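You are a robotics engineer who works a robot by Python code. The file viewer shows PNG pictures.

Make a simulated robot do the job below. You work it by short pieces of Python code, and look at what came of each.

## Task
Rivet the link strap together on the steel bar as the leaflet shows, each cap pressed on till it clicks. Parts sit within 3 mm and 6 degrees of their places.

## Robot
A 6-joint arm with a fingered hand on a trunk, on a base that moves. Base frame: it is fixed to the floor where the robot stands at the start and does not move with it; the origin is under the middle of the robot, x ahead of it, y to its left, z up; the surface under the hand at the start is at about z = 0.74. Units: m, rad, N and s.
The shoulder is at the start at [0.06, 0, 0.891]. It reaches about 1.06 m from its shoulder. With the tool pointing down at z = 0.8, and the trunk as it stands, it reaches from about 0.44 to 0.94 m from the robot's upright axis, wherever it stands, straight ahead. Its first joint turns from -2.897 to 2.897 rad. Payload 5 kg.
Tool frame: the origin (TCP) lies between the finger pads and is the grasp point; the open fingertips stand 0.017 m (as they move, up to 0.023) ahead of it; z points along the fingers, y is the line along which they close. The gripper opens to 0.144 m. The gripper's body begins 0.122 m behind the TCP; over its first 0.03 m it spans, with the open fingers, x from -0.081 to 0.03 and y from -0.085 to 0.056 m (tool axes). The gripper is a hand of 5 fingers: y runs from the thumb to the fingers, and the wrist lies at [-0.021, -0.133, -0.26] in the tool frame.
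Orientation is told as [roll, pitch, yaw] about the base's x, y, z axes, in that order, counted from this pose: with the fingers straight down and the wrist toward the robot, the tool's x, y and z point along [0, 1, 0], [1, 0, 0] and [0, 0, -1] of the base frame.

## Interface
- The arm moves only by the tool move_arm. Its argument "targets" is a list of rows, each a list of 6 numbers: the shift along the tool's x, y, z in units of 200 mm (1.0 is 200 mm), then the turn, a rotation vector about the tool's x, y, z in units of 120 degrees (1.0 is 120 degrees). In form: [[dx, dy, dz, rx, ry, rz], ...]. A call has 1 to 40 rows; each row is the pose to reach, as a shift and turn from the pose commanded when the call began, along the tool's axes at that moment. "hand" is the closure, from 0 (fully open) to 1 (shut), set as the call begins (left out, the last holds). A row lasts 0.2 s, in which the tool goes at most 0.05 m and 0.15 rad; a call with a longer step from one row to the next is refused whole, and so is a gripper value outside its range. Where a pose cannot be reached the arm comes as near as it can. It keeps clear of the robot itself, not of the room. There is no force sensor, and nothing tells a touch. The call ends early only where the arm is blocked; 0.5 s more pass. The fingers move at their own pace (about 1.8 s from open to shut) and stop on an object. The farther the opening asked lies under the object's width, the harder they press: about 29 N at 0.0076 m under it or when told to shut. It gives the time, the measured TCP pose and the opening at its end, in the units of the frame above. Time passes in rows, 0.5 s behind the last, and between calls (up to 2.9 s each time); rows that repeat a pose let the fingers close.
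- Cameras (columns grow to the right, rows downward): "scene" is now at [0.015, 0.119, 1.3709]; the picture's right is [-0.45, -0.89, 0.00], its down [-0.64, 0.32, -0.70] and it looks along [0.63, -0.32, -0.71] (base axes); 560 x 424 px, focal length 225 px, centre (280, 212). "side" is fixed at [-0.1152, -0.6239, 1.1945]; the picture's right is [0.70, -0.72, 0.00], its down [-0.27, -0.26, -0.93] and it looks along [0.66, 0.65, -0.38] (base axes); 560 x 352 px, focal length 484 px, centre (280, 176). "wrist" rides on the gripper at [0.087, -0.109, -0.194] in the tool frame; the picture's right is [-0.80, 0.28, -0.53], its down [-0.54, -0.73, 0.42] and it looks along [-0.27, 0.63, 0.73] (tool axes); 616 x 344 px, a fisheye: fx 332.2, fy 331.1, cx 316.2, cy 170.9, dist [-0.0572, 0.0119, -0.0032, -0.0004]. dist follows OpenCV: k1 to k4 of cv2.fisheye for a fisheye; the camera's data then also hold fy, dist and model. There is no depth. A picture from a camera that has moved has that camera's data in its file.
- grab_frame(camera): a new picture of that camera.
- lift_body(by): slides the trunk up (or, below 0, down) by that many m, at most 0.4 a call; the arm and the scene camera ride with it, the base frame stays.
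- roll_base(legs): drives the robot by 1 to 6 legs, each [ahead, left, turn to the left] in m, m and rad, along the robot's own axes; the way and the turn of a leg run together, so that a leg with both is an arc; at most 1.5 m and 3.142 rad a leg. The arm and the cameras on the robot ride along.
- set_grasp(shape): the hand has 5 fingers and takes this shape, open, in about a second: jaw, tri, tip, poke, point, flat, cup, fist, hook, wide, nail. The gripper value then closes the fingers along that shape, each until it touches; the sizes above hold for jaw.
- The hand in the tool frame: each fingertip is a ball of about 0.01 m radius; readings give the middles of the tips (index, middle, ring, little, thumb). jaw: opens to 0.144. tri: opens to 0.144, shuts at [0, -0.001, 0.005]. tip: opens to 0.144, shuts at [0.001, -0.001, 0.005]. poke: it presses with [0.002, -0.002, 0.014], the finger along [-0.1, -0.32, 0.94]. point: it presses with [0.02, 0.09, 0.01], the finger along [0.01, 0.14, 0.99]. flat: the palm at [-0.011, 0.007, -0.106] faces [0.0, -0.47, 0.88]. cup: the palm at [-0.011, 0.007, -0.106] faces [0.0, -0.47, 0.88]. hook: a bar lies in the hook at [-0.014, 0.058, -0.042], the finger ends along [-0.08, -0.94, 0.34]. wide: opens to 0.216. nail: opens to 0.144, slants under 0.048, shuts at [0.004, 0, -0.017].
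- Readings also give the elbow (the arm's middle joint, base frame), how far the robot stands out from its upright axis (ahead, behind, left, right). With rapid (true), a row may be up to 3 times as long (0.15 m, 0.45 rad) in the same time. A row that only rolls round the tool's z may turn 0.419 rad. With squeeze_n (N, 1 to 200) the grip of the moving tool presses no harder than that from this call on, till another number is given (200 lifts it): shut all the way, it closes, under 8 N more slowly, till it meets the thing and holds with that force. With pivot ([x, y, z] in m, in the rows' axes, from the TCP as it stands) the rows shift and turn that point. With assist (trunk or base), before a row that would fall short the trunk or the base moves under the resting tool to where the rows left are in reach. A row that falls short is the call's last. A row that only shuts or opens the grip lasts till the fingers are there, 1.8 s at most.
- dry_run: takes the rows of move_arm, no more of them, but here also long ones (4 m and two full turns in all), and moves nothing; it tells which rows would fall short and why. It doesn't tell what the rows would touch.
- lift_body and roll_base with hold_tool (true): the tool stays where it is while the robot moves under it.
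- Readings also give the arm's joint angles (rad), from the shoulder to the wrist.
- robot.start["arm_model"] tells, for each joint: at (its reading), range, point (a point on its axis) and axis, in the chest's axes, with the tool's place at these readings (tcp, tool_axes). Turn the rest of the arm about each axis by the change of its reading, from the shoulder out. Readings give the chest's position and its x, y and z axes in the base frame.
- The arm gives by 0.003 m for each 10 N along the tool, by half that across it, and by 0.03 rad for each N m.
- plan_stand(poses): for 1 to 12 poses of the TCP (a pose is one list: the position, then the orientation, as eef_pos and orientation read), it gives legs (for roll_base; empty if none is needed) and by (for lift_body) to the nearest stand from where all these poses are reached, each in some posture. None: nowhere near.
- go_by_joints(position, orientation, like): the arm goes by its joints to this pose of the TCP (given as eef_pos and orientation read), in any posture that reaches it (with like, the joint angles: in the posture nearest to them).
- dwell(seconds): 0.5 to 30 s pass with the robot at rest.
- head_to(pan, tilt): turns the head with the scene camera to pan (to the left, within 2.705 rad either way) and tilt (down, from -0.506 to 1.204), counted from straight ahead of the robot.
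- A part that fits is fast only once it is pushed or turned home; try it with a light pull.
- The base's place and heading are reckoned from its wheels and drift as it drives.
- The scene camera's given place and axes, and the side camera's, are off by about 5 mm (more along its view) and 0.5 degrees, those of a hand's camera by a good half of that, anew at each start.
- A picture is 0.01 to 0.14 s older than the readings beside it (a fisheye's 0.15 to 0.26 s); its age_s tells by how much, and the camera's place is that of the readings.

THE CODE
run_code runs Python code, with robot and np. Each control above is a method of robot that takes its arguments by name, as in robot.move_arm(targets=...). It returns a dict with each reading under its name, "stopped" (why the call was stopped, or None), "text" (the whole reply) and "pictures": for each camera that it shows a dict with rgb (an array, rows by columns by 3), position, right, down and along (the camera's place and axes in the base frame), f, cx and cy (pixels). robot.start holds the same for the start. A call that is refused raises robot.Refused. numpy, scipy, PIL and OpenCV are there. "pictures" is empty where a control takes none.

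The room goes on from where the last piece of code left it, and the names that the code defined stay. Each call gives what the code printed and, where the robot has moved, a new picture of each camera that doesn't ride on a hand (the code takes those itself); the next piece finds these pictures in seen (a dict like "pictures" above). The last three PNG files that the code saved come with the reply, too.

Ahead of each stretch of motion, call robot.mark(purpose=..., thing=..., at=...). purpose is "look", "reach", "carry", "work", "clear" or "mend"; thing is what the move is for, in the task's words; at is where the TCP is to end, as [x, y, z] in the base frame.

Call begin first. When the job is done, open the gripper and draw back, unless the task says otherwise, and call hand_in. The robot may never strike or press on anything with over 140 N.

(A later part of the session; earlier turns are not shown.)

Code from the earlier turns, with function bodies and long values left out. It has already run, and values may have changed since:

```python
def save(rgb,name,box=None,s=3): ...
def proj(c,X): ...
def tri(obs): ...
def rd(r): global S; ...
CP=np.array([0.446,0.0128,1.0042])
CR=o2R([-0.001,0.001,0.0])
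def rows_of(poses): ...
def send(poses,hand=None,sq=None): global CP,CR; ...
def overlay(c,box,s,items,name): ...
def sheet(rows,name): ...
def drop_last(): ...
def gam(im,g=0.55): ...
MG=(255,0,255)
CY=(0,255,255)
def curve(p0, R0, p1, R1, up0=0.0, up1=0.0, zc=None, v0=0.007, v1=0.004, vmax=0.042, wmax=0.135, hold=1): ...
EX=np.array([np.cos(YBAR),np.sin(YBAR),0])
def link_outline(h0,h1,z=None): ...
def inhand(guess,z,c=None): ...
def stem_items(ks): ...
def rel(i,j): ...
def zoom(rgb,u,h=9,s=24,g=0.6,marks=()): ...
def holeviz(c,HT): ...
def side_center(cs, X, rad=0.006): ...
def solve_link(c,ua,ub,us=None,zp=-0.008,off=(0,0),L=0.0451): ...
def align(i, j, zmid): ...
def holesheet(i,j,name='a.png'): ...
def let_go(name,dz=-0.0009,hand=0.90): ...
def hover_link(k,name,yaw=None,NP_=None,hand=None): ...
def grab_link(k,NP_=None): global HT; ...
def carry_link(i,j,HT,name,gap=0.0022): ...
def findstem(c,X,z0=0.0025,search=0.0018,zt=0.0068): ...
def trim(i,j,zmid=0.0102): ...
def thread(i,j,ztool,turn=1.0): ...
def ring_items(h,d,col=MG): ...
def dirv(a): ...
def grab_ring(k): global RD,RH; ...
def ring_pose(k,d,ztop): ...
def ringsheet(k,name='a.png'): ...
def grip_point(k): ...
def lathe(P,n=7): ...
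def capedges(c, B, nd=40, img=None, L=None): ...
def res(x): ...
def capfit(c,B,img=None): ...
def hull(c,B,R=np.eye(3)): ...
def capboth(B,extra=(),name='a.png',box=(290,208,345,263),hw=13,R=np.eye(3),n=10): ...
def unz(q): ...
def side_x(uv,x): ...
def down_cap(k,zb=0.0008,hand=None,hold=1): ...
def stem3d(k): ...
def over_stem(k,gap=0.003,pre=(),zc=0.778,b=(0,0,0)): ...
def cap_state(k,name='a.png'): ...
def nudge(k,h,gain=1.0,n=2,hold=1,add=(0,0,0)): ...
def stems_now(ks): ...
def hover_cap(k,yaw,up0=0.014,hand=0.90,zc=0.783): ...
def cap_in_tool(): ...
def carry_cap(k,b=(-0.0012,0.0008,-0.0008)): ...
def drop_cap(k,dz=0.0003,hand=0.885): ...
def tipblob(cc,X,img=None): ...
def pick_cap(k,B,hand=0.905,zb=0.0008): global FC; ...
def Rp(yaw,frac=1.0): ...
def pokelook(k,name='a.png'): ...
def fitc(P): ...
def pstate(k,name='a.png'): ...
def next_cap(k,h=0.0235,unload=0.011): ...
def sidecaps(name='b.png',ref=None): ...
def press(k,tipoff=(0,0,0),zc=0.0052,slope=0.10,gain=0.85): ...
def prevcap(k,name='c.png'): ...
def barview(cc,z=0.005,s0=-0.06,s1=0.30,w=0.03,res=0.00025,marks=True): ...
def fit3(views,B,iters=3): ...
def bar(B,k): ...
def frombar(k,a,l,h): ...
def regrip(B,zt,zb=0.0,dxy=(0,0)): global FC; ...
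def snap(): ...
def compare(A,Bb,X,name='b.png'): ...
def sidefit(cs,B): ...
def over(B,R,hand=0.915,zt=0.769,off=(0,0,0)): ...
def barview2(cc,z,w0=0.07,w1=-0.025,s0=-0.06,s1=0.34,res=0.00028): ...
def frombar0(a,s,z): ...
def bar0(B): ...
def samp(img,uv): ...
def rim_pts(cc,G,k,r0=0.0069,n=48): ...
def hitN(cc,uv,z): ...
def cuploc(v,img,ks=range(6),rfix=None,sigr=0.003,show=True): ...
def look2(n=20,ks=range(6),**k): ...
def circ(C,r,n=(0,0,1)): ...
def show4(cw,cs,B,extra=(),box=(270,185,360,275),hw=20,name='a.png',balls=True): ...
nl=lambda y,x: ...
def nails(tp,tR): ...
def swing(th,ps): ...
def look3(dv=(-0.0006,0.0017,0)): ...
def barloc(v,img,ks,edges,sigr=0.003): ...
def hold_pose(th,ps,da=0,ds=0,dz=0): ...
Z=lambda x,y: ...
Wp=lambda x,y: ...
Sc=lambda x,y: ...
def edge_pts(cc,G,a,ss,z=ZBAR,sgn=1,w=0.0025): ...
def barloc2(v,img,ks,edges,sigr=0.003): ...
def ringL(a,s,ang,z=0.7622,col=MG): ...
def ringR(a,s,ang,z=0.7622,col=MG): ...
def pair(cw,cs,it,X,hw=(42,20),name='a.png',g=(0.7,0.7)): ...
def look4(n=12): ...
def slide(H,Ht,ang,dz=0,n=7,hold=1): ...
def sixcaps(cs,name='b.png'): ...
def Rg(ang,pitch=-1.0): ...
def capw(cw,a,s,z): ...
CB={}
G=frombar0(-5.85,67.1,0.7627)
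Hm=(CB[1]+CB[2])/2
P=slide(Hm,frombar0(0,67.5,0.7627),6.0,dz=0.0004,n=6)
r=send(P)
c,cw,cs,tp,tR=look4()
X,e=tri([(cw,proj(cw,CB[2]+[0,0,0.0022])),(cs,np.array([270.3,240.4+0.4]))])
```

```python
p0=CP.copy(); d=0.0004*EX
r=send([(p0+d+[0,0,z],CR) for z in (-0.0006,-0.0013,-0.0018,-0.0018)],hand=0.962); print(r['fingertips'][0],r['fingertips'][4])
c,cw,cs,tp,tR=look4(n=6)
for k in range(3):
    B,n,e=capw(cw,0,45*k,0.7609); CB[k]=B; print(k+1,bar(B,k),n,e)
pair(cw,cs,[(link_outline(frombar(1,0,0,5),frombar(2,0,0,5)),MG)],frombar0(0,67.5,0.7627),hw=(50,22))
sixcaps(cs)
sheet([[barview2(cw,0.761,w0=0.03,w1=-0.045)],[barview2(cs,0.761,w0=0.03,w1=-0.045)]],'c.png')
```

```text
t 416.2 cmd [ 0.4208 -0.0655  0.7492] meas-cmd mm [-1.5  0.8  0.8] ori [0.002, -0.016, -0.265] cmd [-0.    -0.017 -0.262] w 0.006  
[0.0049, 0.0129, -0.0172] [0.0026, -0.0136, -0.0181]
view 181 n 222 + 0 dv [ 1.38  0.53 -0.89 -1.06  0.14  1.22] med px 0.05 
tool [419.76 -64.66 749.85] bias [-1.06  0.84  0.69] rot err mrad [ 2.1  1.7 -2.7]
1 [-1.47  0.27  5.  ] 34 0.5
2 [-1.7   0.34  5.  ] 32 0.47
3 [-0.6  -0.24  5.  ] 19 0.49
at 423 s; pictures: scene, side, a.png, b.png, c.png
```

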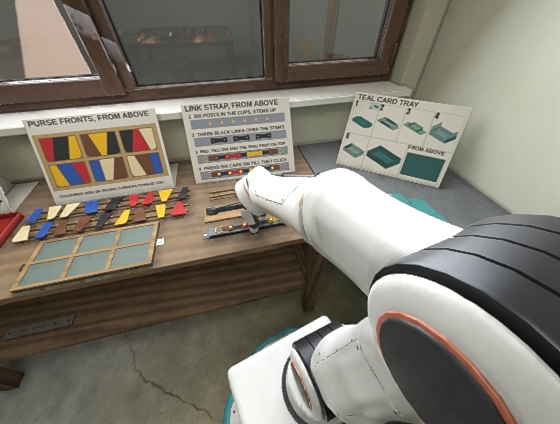

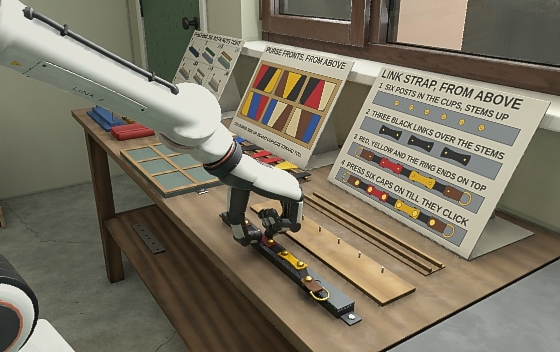

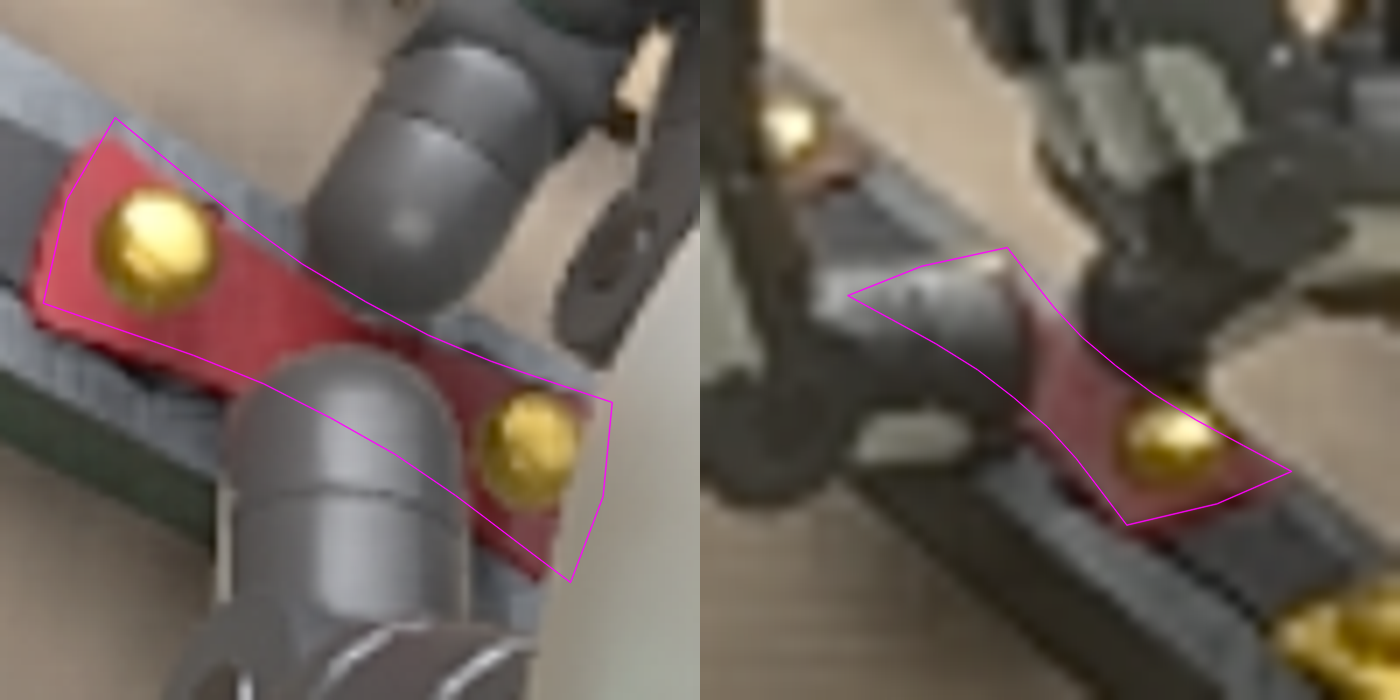

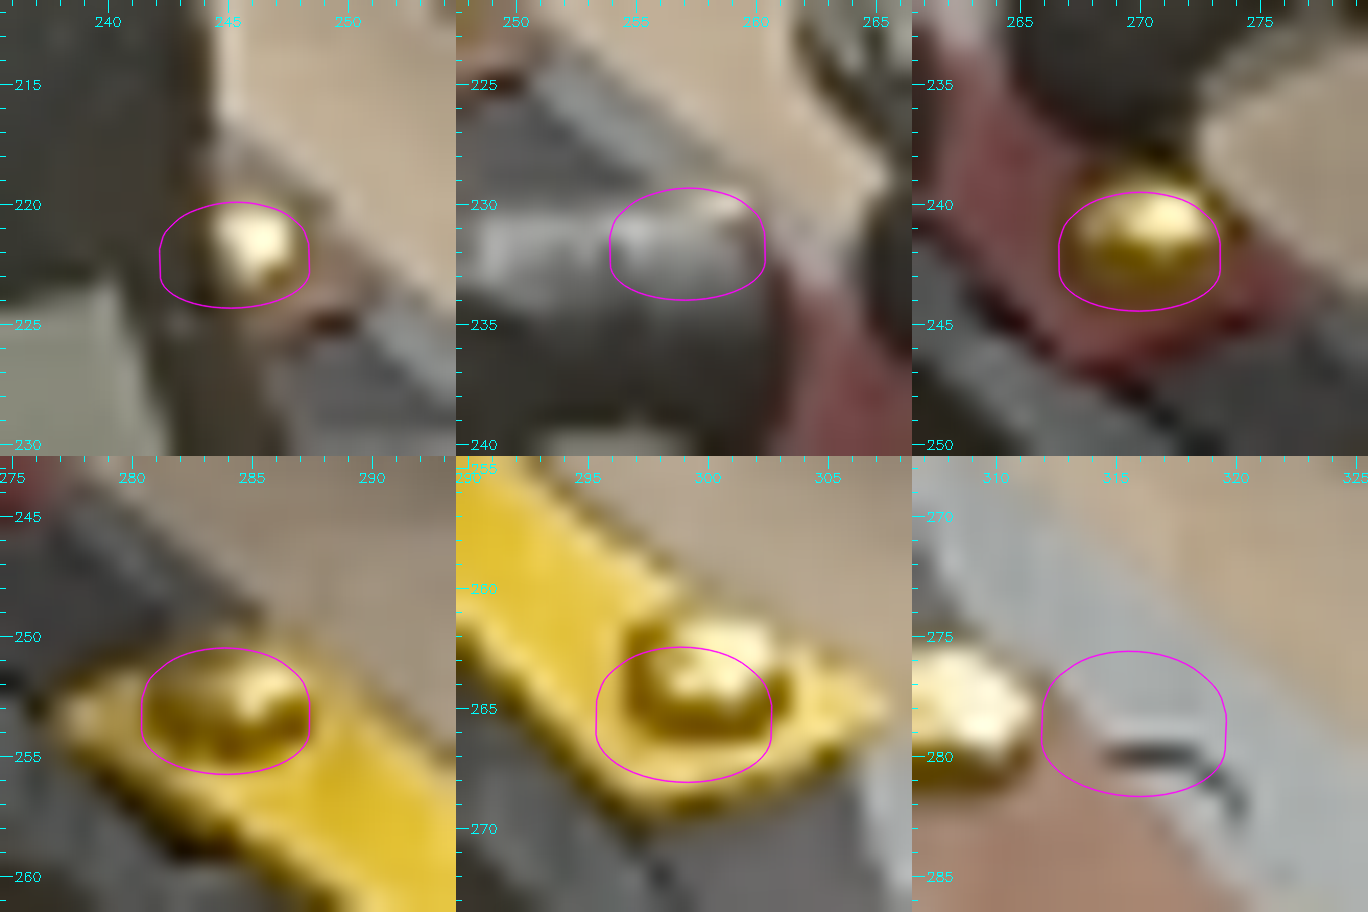

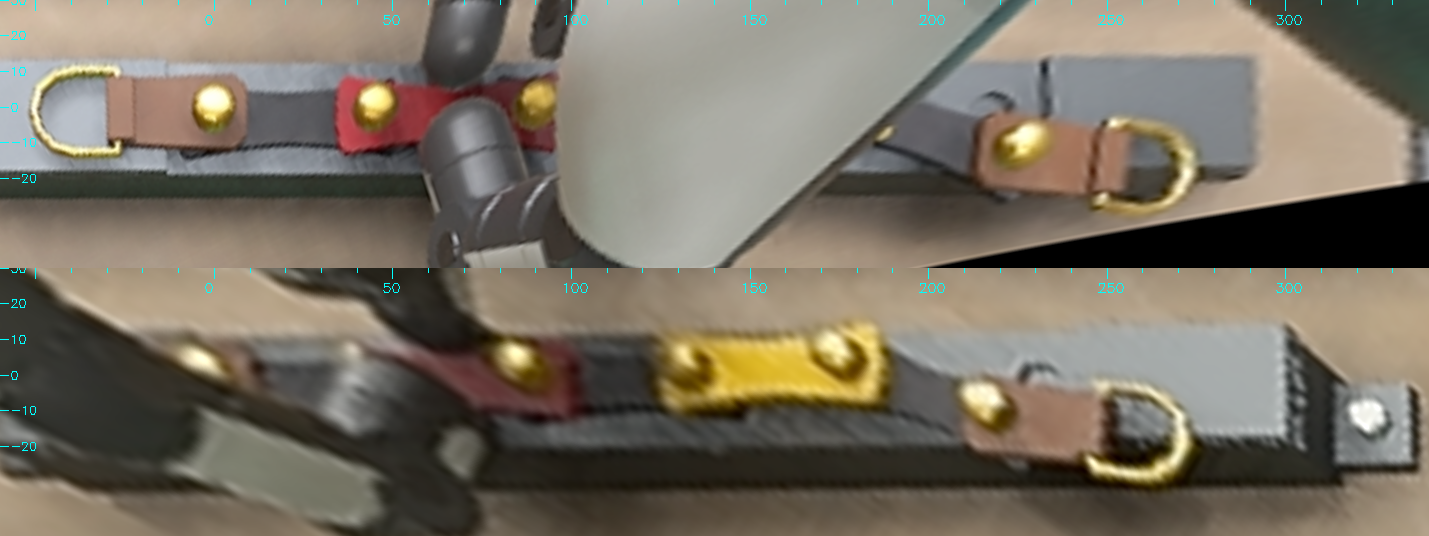

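```python
Hm=frombar0(-1.5,67.5,0.762); P=slide(Hm,frombar0(0.15,67.5,0.762),-1.3,dz=-0.0002,n=3,hold=1)
r=send(P); print(r['fingertips'][0],r['fingertips'][4])
c,cw,cs,tp,tR=look4(n=6)
for k in range(3):
    B,n,e=capw(cw,0,45*k,0.7609); CB[k]=B; print(k+1,bar(B,k),n,e)
pair(cw,cs,[(link_outline(frombar(1,0,0,5),frombar(2,0,0,5)),MG)],frombar0(0,67.5,0.7627),hw=(50,22))
sixcaps(cs)
sheet([[barview2(cw,0.761,w0=0.03,w1=-0.045)],[barview2(cs,0.761,w0=0.03,w1=-0.045)]],'c.png')
```

```text
t 426.9 cmd [ 0.4224 -0.0659  0.749 ] meas-cmd mm [-0.2  0.7  1.6] ori [0.005, -0.021, -0.283] cmd [ 0.    -0.017 -0.285] w 0.0052  
[0.0049, 0.0129, -0.0172] [0.0026, -0.0136, -0.0181]
view 182 n 212 + 0 dv [-0.1   0.16 -0.24 -1.06  0.35  1.32] med px 0.06 
tool [421.95 -65.77 750.08] bias [-0.4   0.13  1.12] rot err mrad [ 4.8 -2.9  4. ]
1 [-0.57  0.94  5.  ] 38 0.43
2 [0.22 0.63 5.  ] 35 0.37
3 [ 0.05 -0.06  5.  ] 27 0.46
at 431 s; pictures: scene, side, a.png, b.png, c.png
```

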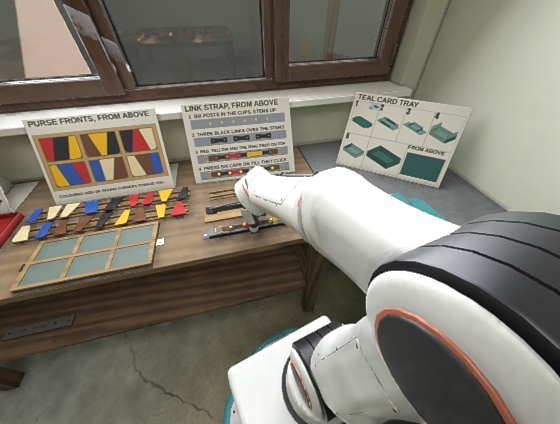

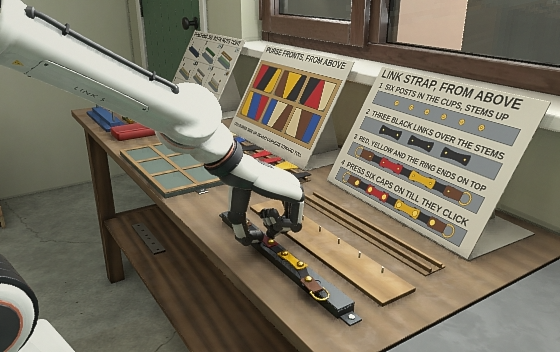

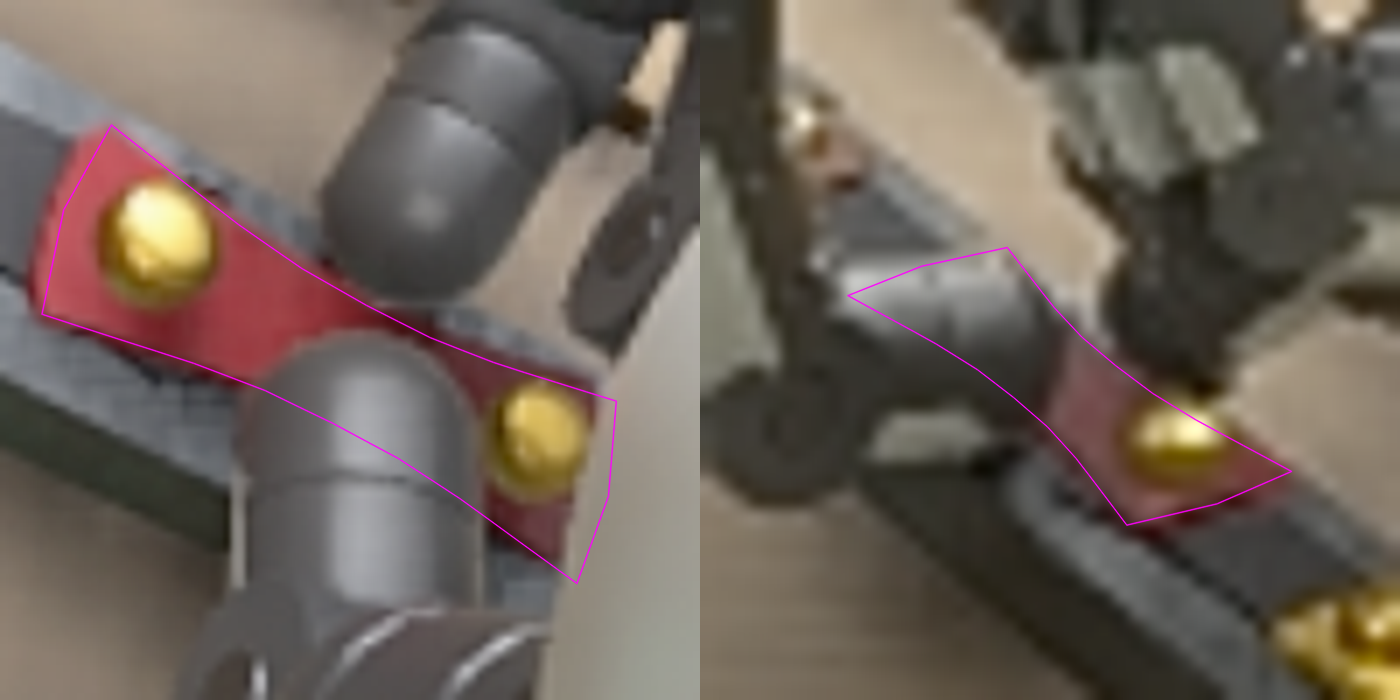

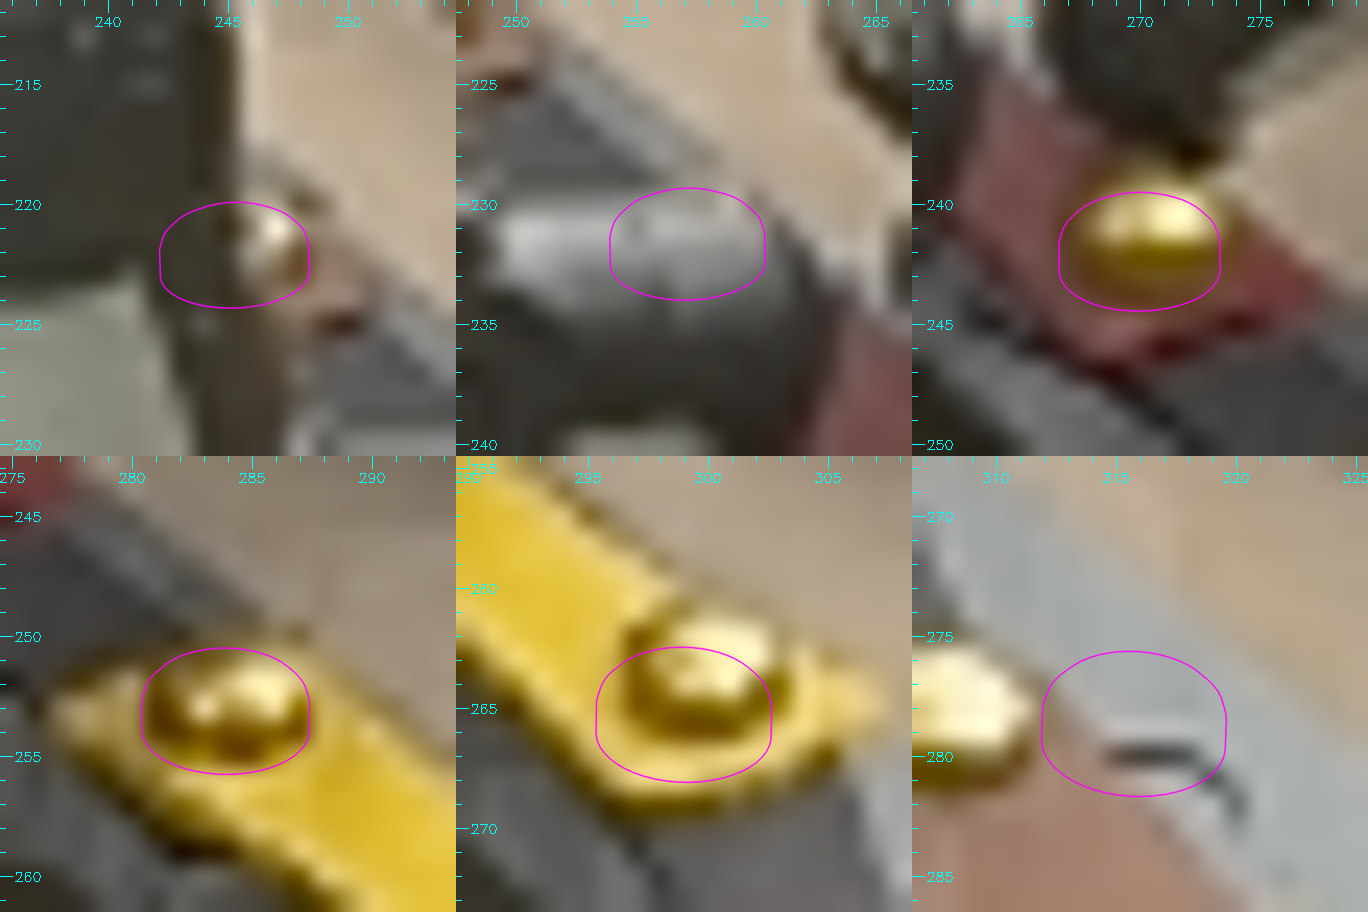

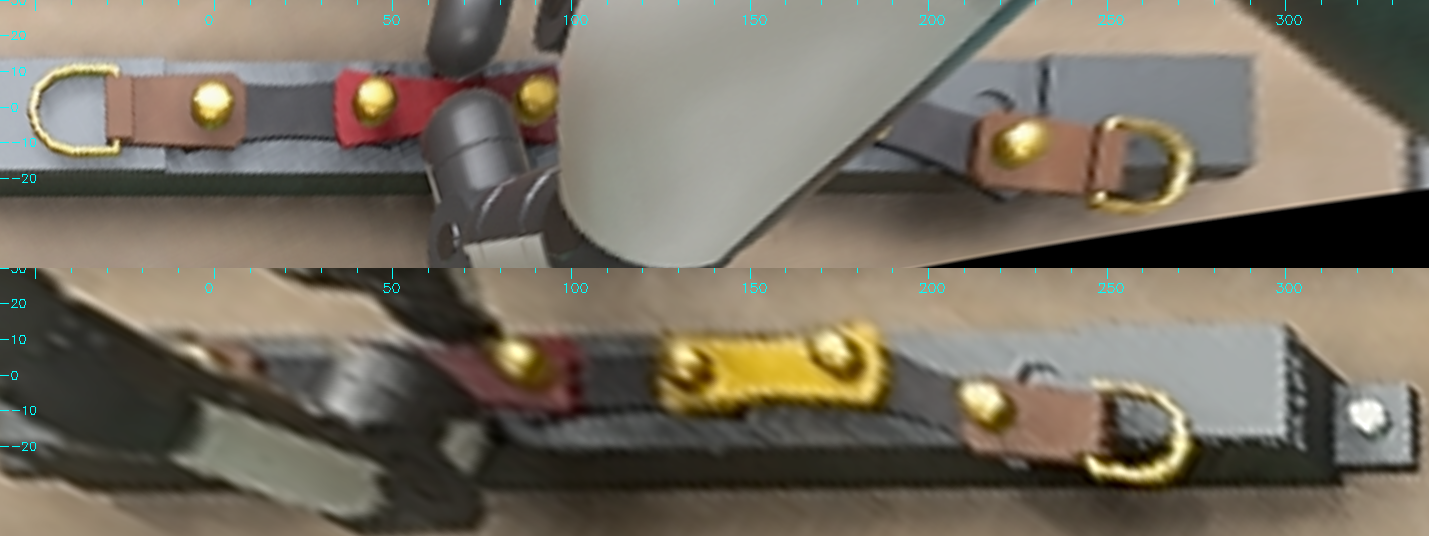

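```python
robot.mark(purpose='clear',thing='red link',at=[float(x) for x in CP+[0,0,0.016]])
r=send([(CP+[0,0,0.0003],CR)]*2,hand=0.875); print(r['fingertips'][0],r['fingertips'][4])
c,cw,cs,tp,tR=look4(n=6)
for k in range(3):
    B,n,e=capw(cw,0,45*k,0.7609); CB[k]=B; print(k+1,bar(B,k),n,e)
pair(cw,cs,[(link_outline(frombar(1,0,0,5),frombar(2,0,0,5)),MG)],frombar0(0,67.5,0.7627),hw=(50,22))
sixcaps(cs)
sheet([[barview2(cw,0.761,w0=0.03,w1=-0.045)],[barview2(cs,0.761,w0=0.03,w1=-0.045)]],'c.png')
```

```text
t 431.8 cmd [ 0.4224 -0.0659  0.7493] meas-cmd mm [ 0.4 -1.  -0.4] ori [0.003, -0.015, -0.282] cmd [ 0.    -0.017 -0.285] w 0.0209  
[0.0046, 0.0207, -0.0147] [0.0022, -0.0211, -0.0177]
view 183 n 206 + 0 dv [-1.35 -0.1  -0.75 -0.86  0.87 -1.02] med px 0.06 
tool [421.55 -65.99 748.81] bias [-0.8  -0.09 -0.45] rot err mrad [3.3 1.  3.2]
1 [-0.49  0.21  5.  ] 38 0.37
2 [ 0.16 -0.17  5.  ] 31 0.38
3 [ 0.12 -0.8   5.  ] 23 0.56
at 432 s; pictures: scene, side, a.png, b.png, c.png
```

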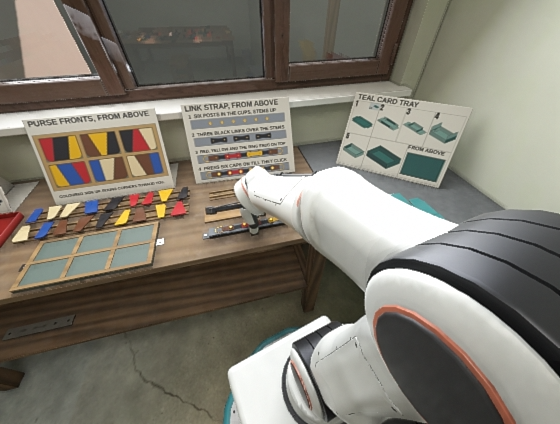

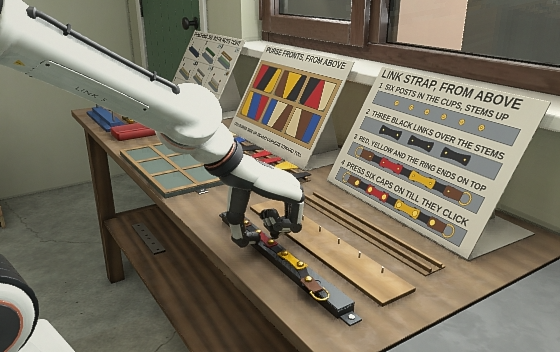

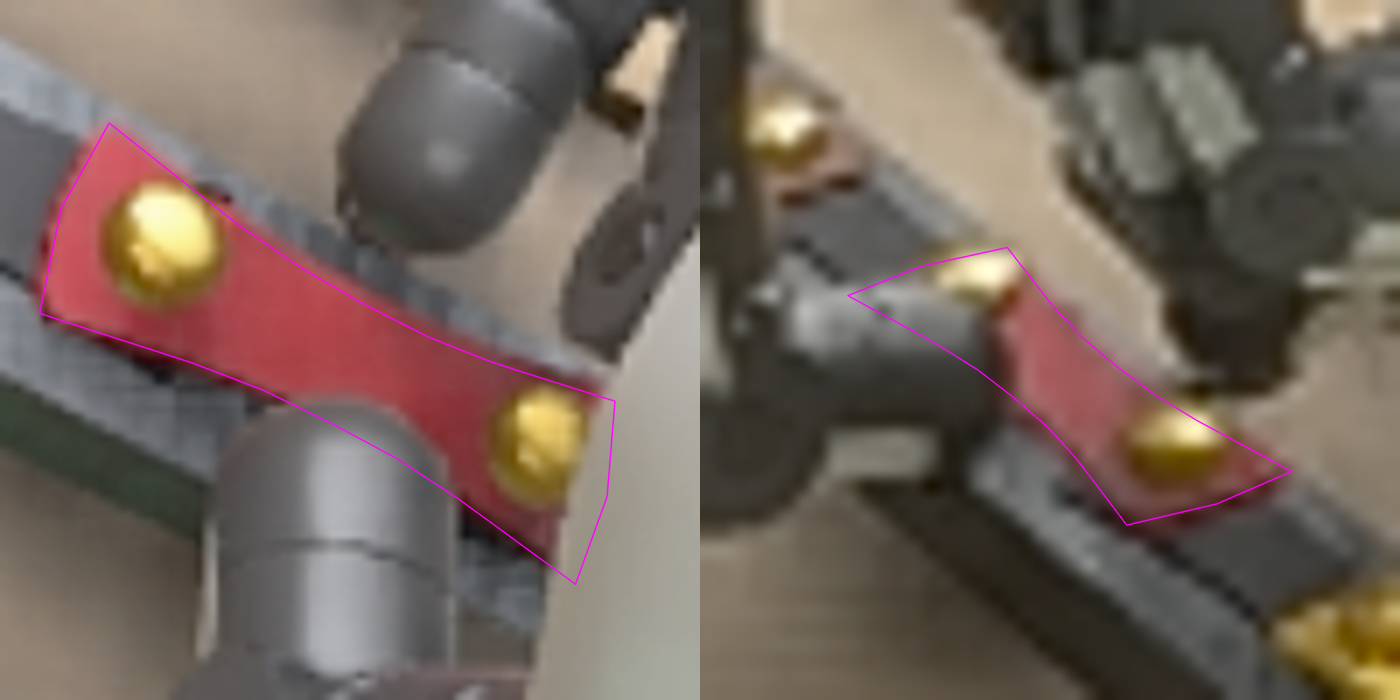

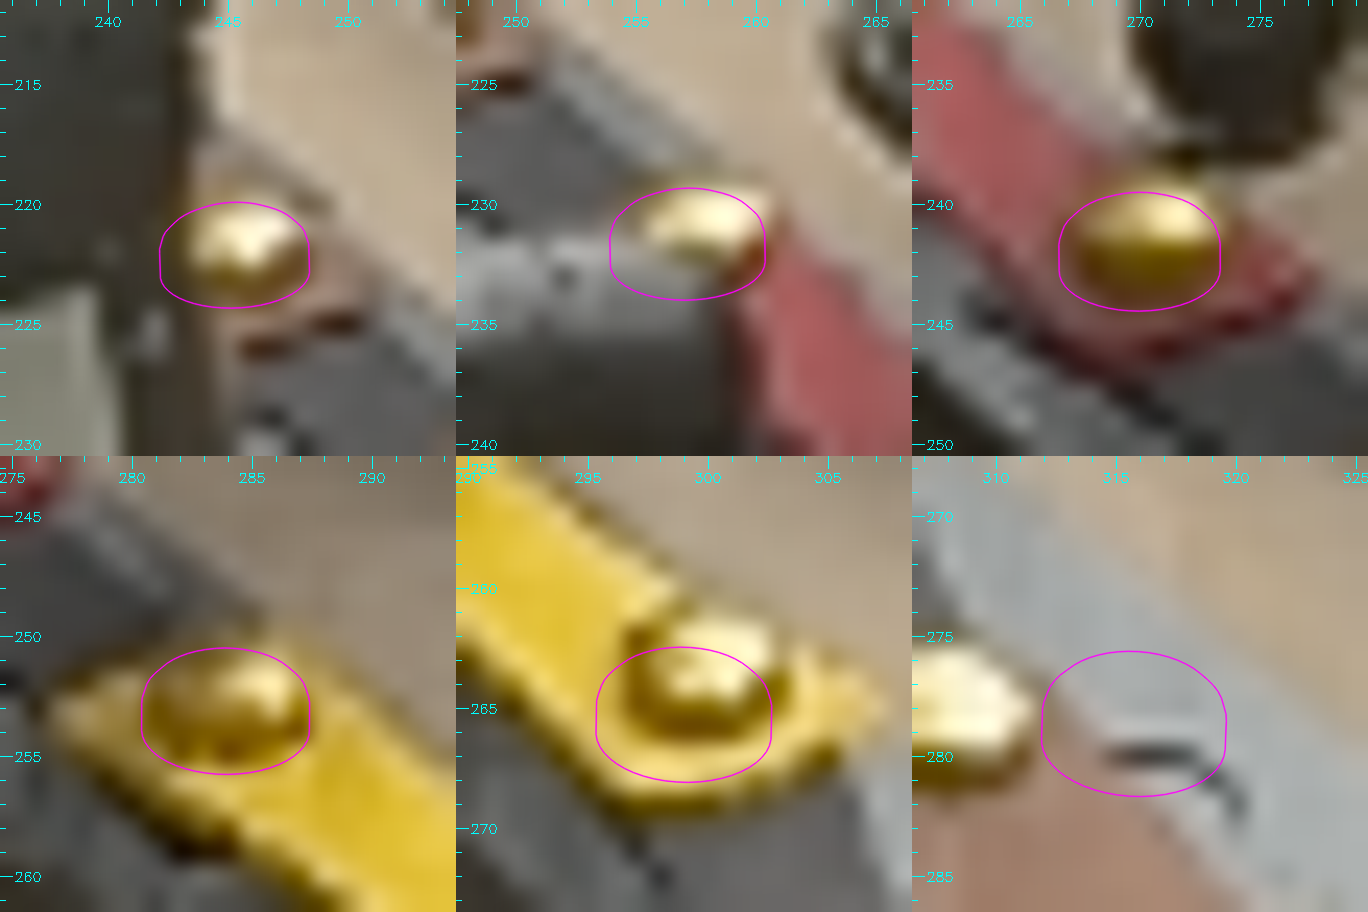

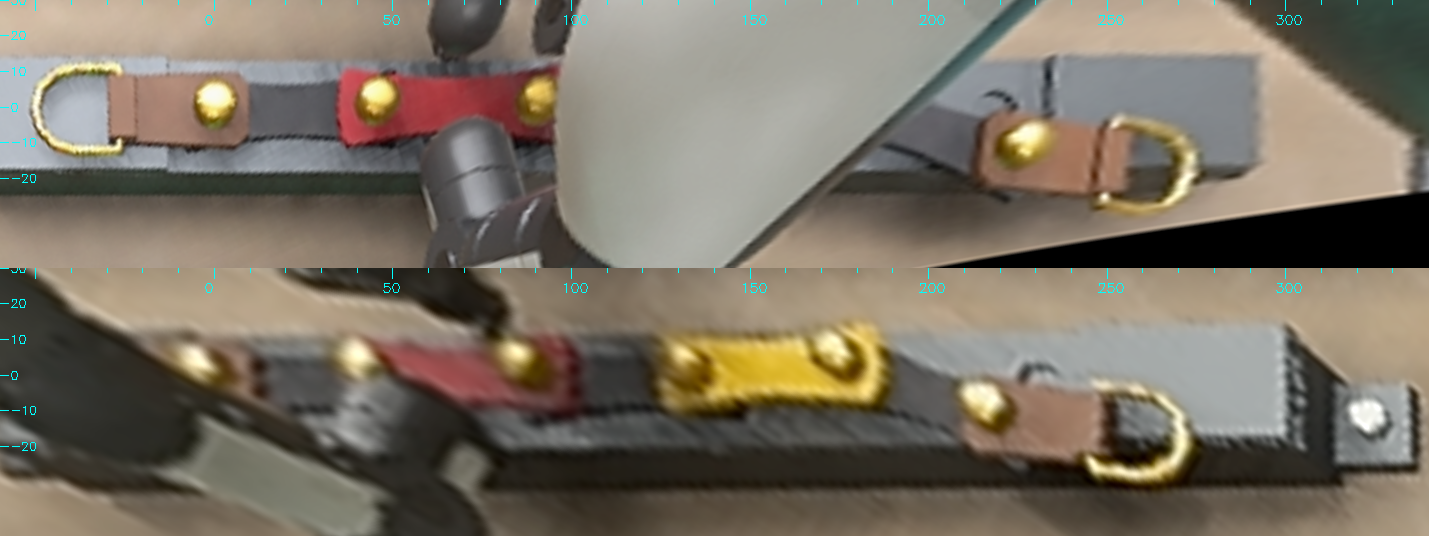

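```python
RG=Rg(-16.5)
G=frombar0(-4.4,201,0.769); tgt=G-RG@np.array([0.0038,-0.0006,0]); tgt[2]=0.7665
P=curve(CP,CR,tgt,RG,up0=0.016,up1=0.003,zc=0.776,v0=0.004,v1=0.006,hold=2)
t_=robot.dry_run(targets=rows_of(P))['text']; print(len(P),t_[:200])
if t_.startswith('every'):
    robot.mark(purpose='mend',thing='black link 5-6',at=[float(tgt[0]),float(tgt[1]),0.750])
    r=send(P)
    c,cw,cs,tp,tR=look4()
    sheet([[barview2(cw,0.762,w0=0.03,w1=-0.045)],[barview2(cs,0.762,w0=0.03,w1=-0.045)]],'c.png')
    save(gam(cw['rgb'],0.7),'a.png',box=(190,130,440,344),s=5); sixcaps(cs)
```

```text
10 every row is in reach
fingertips at the last pose, as now bent (base frame): [[0.404, -0.201, 0.781], [0.371, -0.202, 0.833], [0.357, -0.219, 0.845], [0.347, -0.232, 0.854], [0.367, -0.181, 0.784]]
t 434.0 cmd [ 0.384  -0.1945  0.7665] meas-cmd mm [-0.1  0.3 -1.2] ori [0.0, -0.011, -0.512] cmd [ 0.    -0.017 -0.516] w 0.0182  
view 184 n 92 + 0 dv [-0.39  0.39  0.33  1.03  0.24 -1.88] med px 0.7 
tool [ 383.  -193.4  764.7] bias [-1.01  1.12 -1.8 ] rot err mrad [5.4 4.7 3.1]
at 434 s; pictures: scene, side, c.png, a.png, b.png
```

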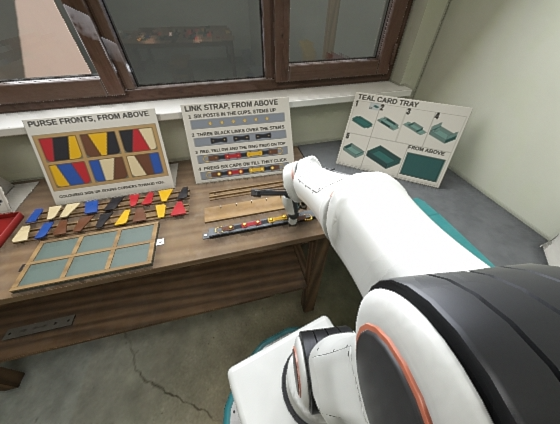

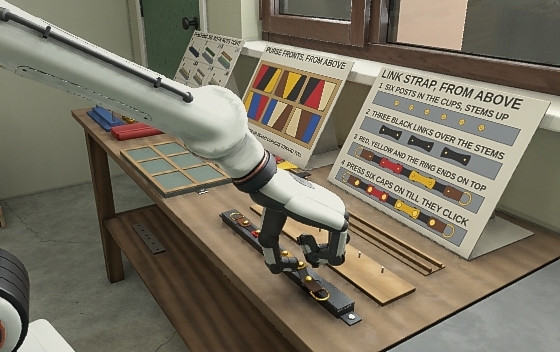

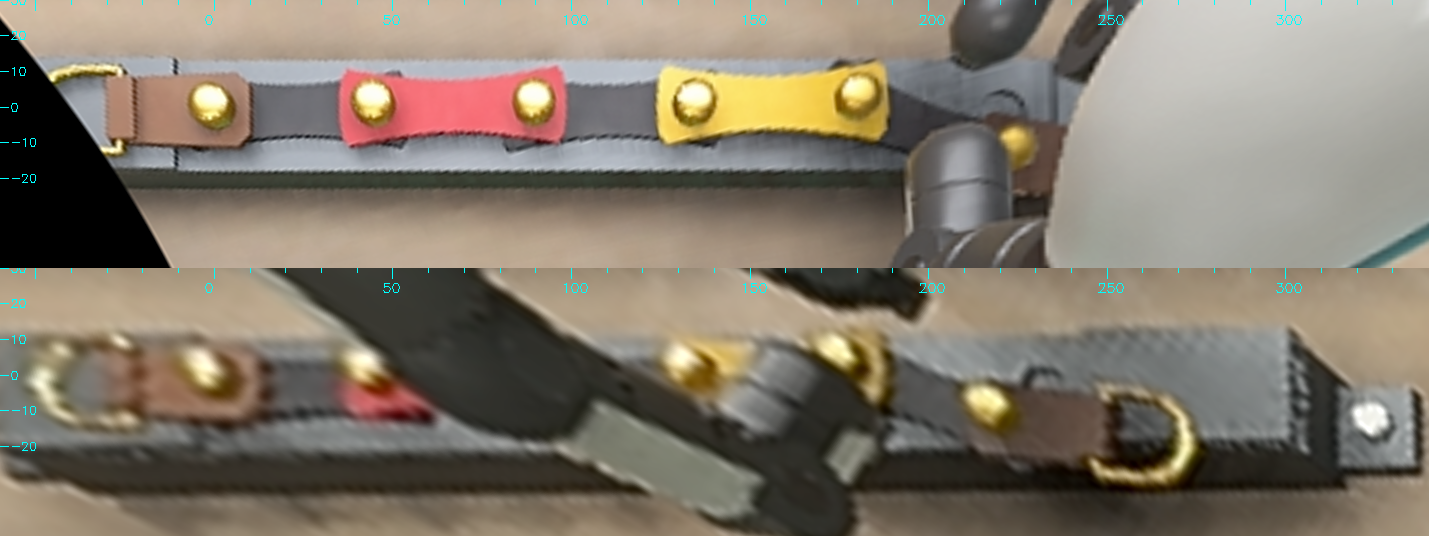

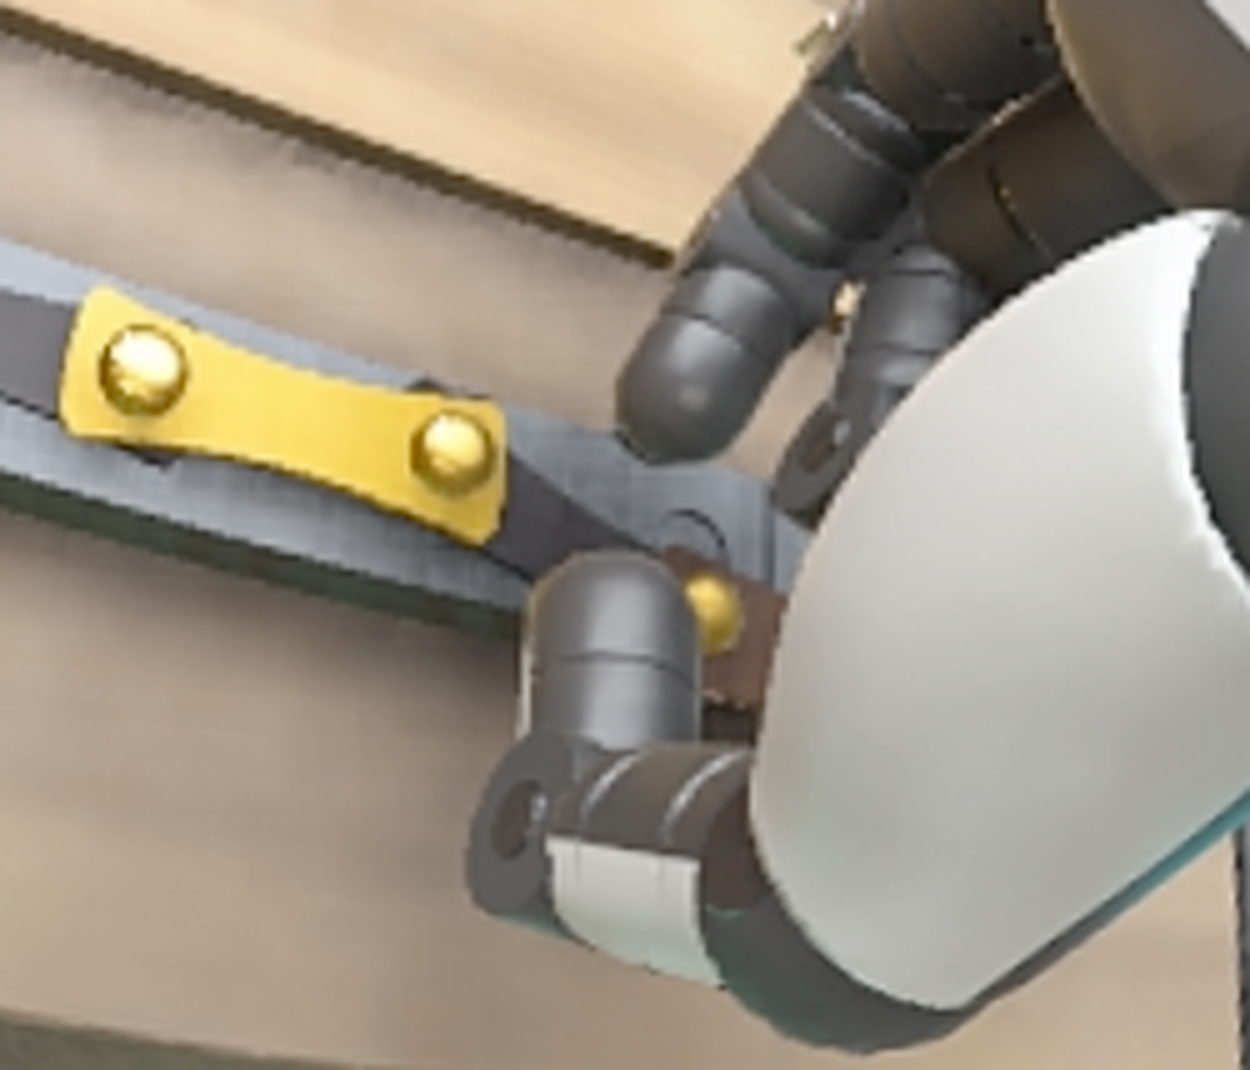

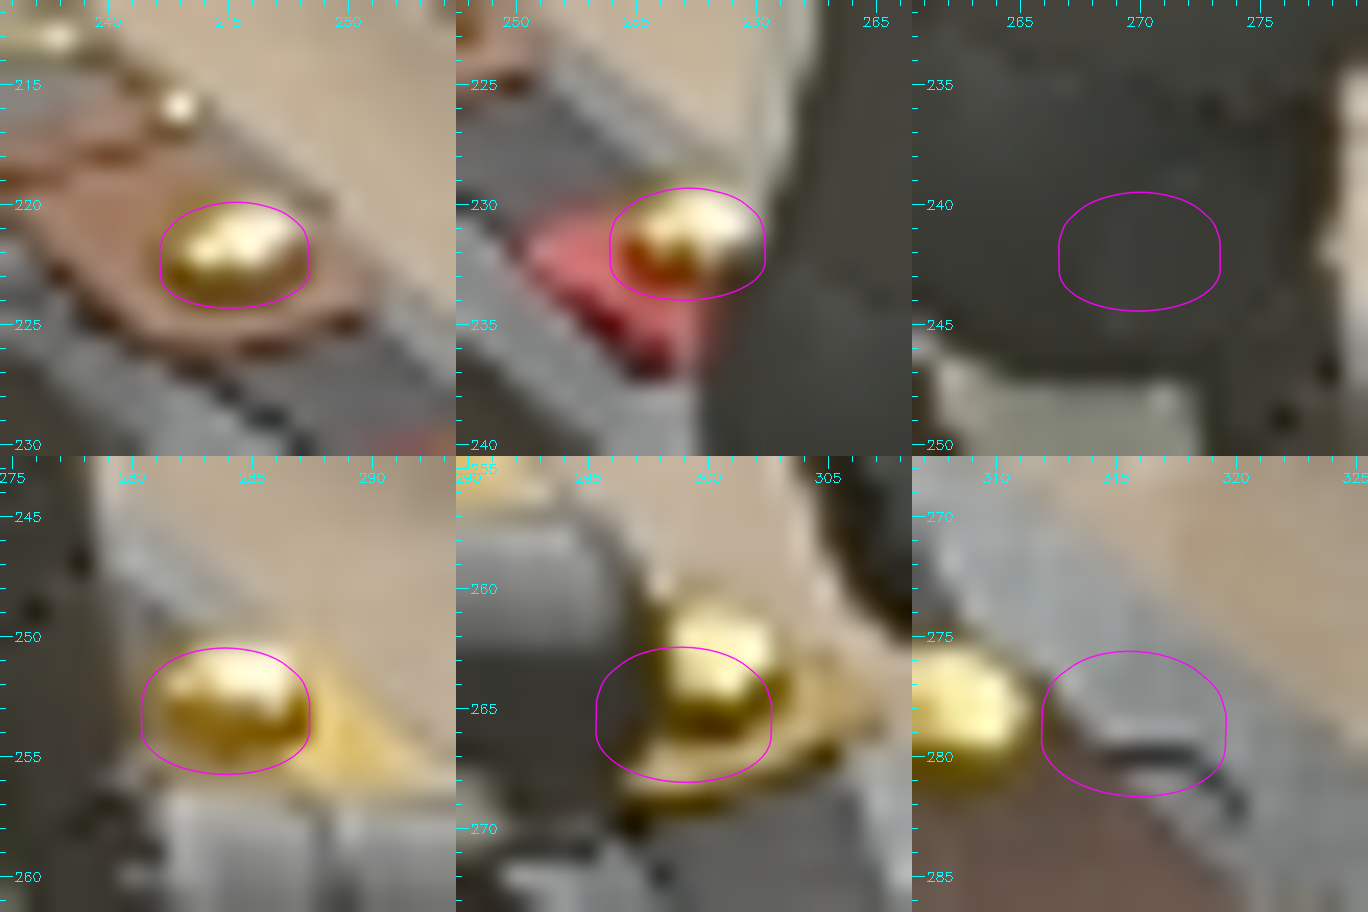

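```python
drop_last(); c,cw,cs,tp,tR=look4()
for k,(a,s,z) in enumerate([(0,0,.7609),(0,45,.7609),(0,90,.7609),(0,135,.7612),(2.2,180,.7627),(-11.5,222.5,.7627)]):
    B,n,e=capw(cw,a,s,z); CB[k]=B; print(k+1,bar(B,k),n,e)
print('side 6',bar(sidefit(cs,CB[5]+[0,0,0.0006]),5))
it=[(hull(cw,CB[k]),MG) for k in (3,4,5)]+[(link_outline(CB[4]-[0,0,.0025],CB[5]-[0,0,.0025]),CY),(circ(frombar(5,0,0,0),0.007),(0,255,0))]
cg=dict(cw); cg['rgb']=gam(cw['rgb'],0.65); overlay(cg,(250,190,360,290),10,it,'a.png')
```

```text
view 184 n 92 + 0 dv [-0.39  0.39  0.34  1.04  0.24 -1.86] med px 0.6 
tool [ 383.  -193.4  764.7] bias [-1.01  1.12 -1.8 ] rot err mrad [5.4 4.7 3.1]
1 [-0.31  0.47  5.  ] 39 0.25
2 [0.43 0.48 5.  ] 40 0.44
3 [0.9  0.47 5.  ] 40 0.27
4 [1.08 0.46 5.3 ] 39 0.23
5 [1.82 0.3  6.8 ] 34 0.32
6 [-13.62   3.28   6.8 ] 26 0.38
side 6 [-13.39   3.92   7.4 ]
at 434 s; pictures: a.png
```

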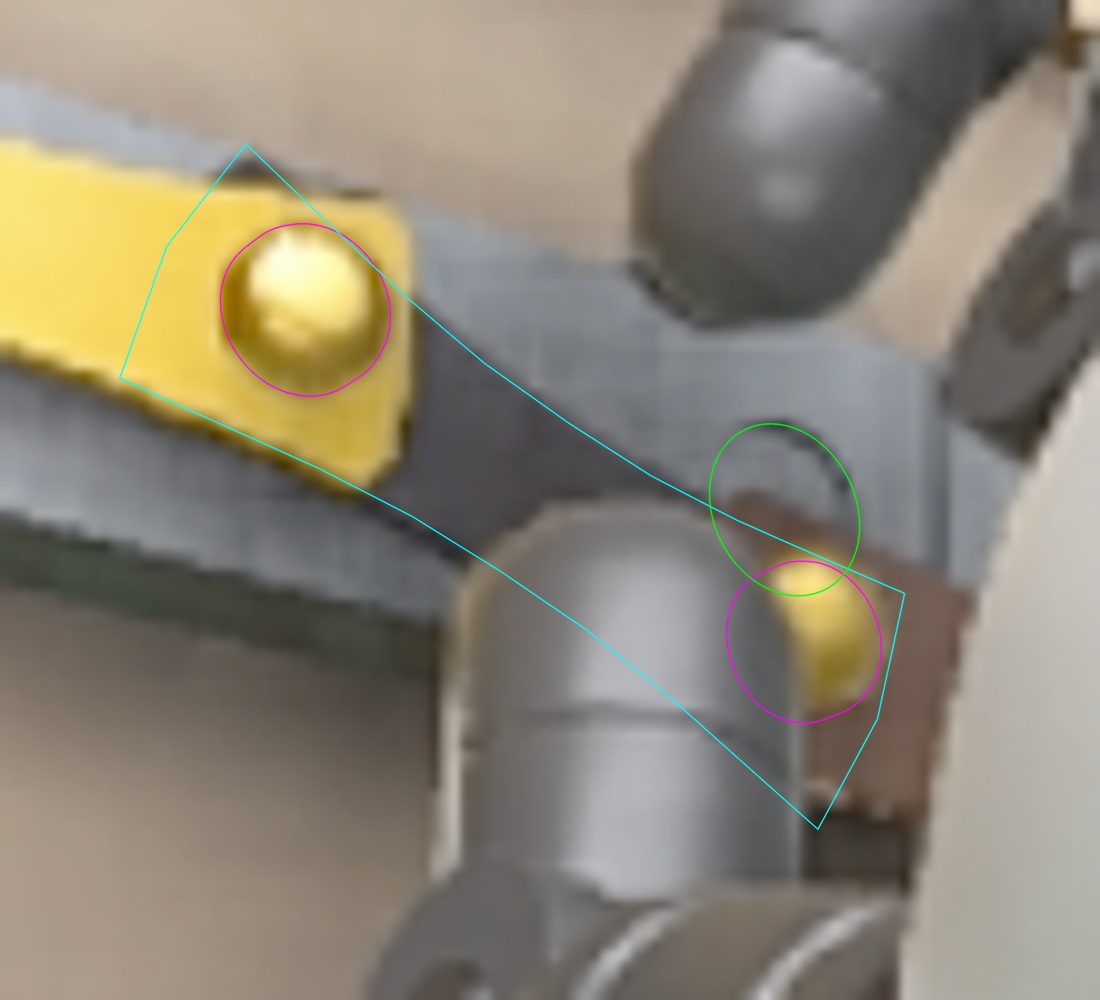

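```python
G=frombar0(-5.5,200.8,0.7602); RG=Rg(-19.2); tgt=G-RG@np.array([0.0038,-0.0004,0]); tgt[2]=0.7497
d=tgt-tp; d[2]-=0.0006; print(np.round(d*1000,2)); p0=CP.copy(); Rm=Rg(-18.3)
r=send([(p0+d*[0.7,0.7,0.3],Rm),(p0+d*[1,1,0.62],RG),(p0+d*[1,1,0.87],RG),(p0+d,RG),(p0+d,RG)])
c,cw,cs,tp,tR=look4(); print('link middle in tool',np.round(tR.T@(G-tp)*1000,2),S['fingertips'][0],S['fingertips'][4])
for k,(a,s,z) in list(enumerate([(0,0,.7609),(0,45,.7609),(0,90,.7609),(0,135,.7612),(2.2,180,.7627),(-13,222,.7627)]))[2:]:
    B,n,e=capw(cw,a,s,z); print(k+1,bar(B,k),n,e)
pair(cw,cs,[(link_outline(CB[4]-[0,0,.0025],CB[5]-[0,0,.0025]),MG),(circ(frombar(5,0,0,0),0.007),(0,255,0))]+nails(tp,tR),G,hw=(50,22),g=(0.6,0.55))
```

```text
[ -0.36  -0.51 -15.6 ]
t 435.3 cmd [ 0.3837 -0.195   0.7509] meas-cmd mm [ 0.4 -1.1  0.1] ori [0.002, -0.022, -0.566] cmd [-0.    -0.017 -0.563] w 0.0182  
view 185 n 63 + 0 dv [ 0.4  -0.02 -0.05  0.48 -0.21 -0.77] med px 0.46 
tool [ 383.57 -194.57  750.23] bias [-0.09  0.46 -0.68] rot err mrad [ 1.3 -0.6 -2.3]
link middle in tool [ 3.88 -1.37 -9.99] [0.0043, 0.0198, -0.0154] [0.0025, -0.02, -0.0178]
3 [0.58 0.16 5.  ] 40 0.28
4 [0.88 0.11 5.3 ] 40 0.31
5 [ 1.55 -0.01  6.8 ] 36 0.31
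6 [-13.8    2.99   6.8 ] 21 0.72
at 435 s; pictures: scene, side, a.png
```

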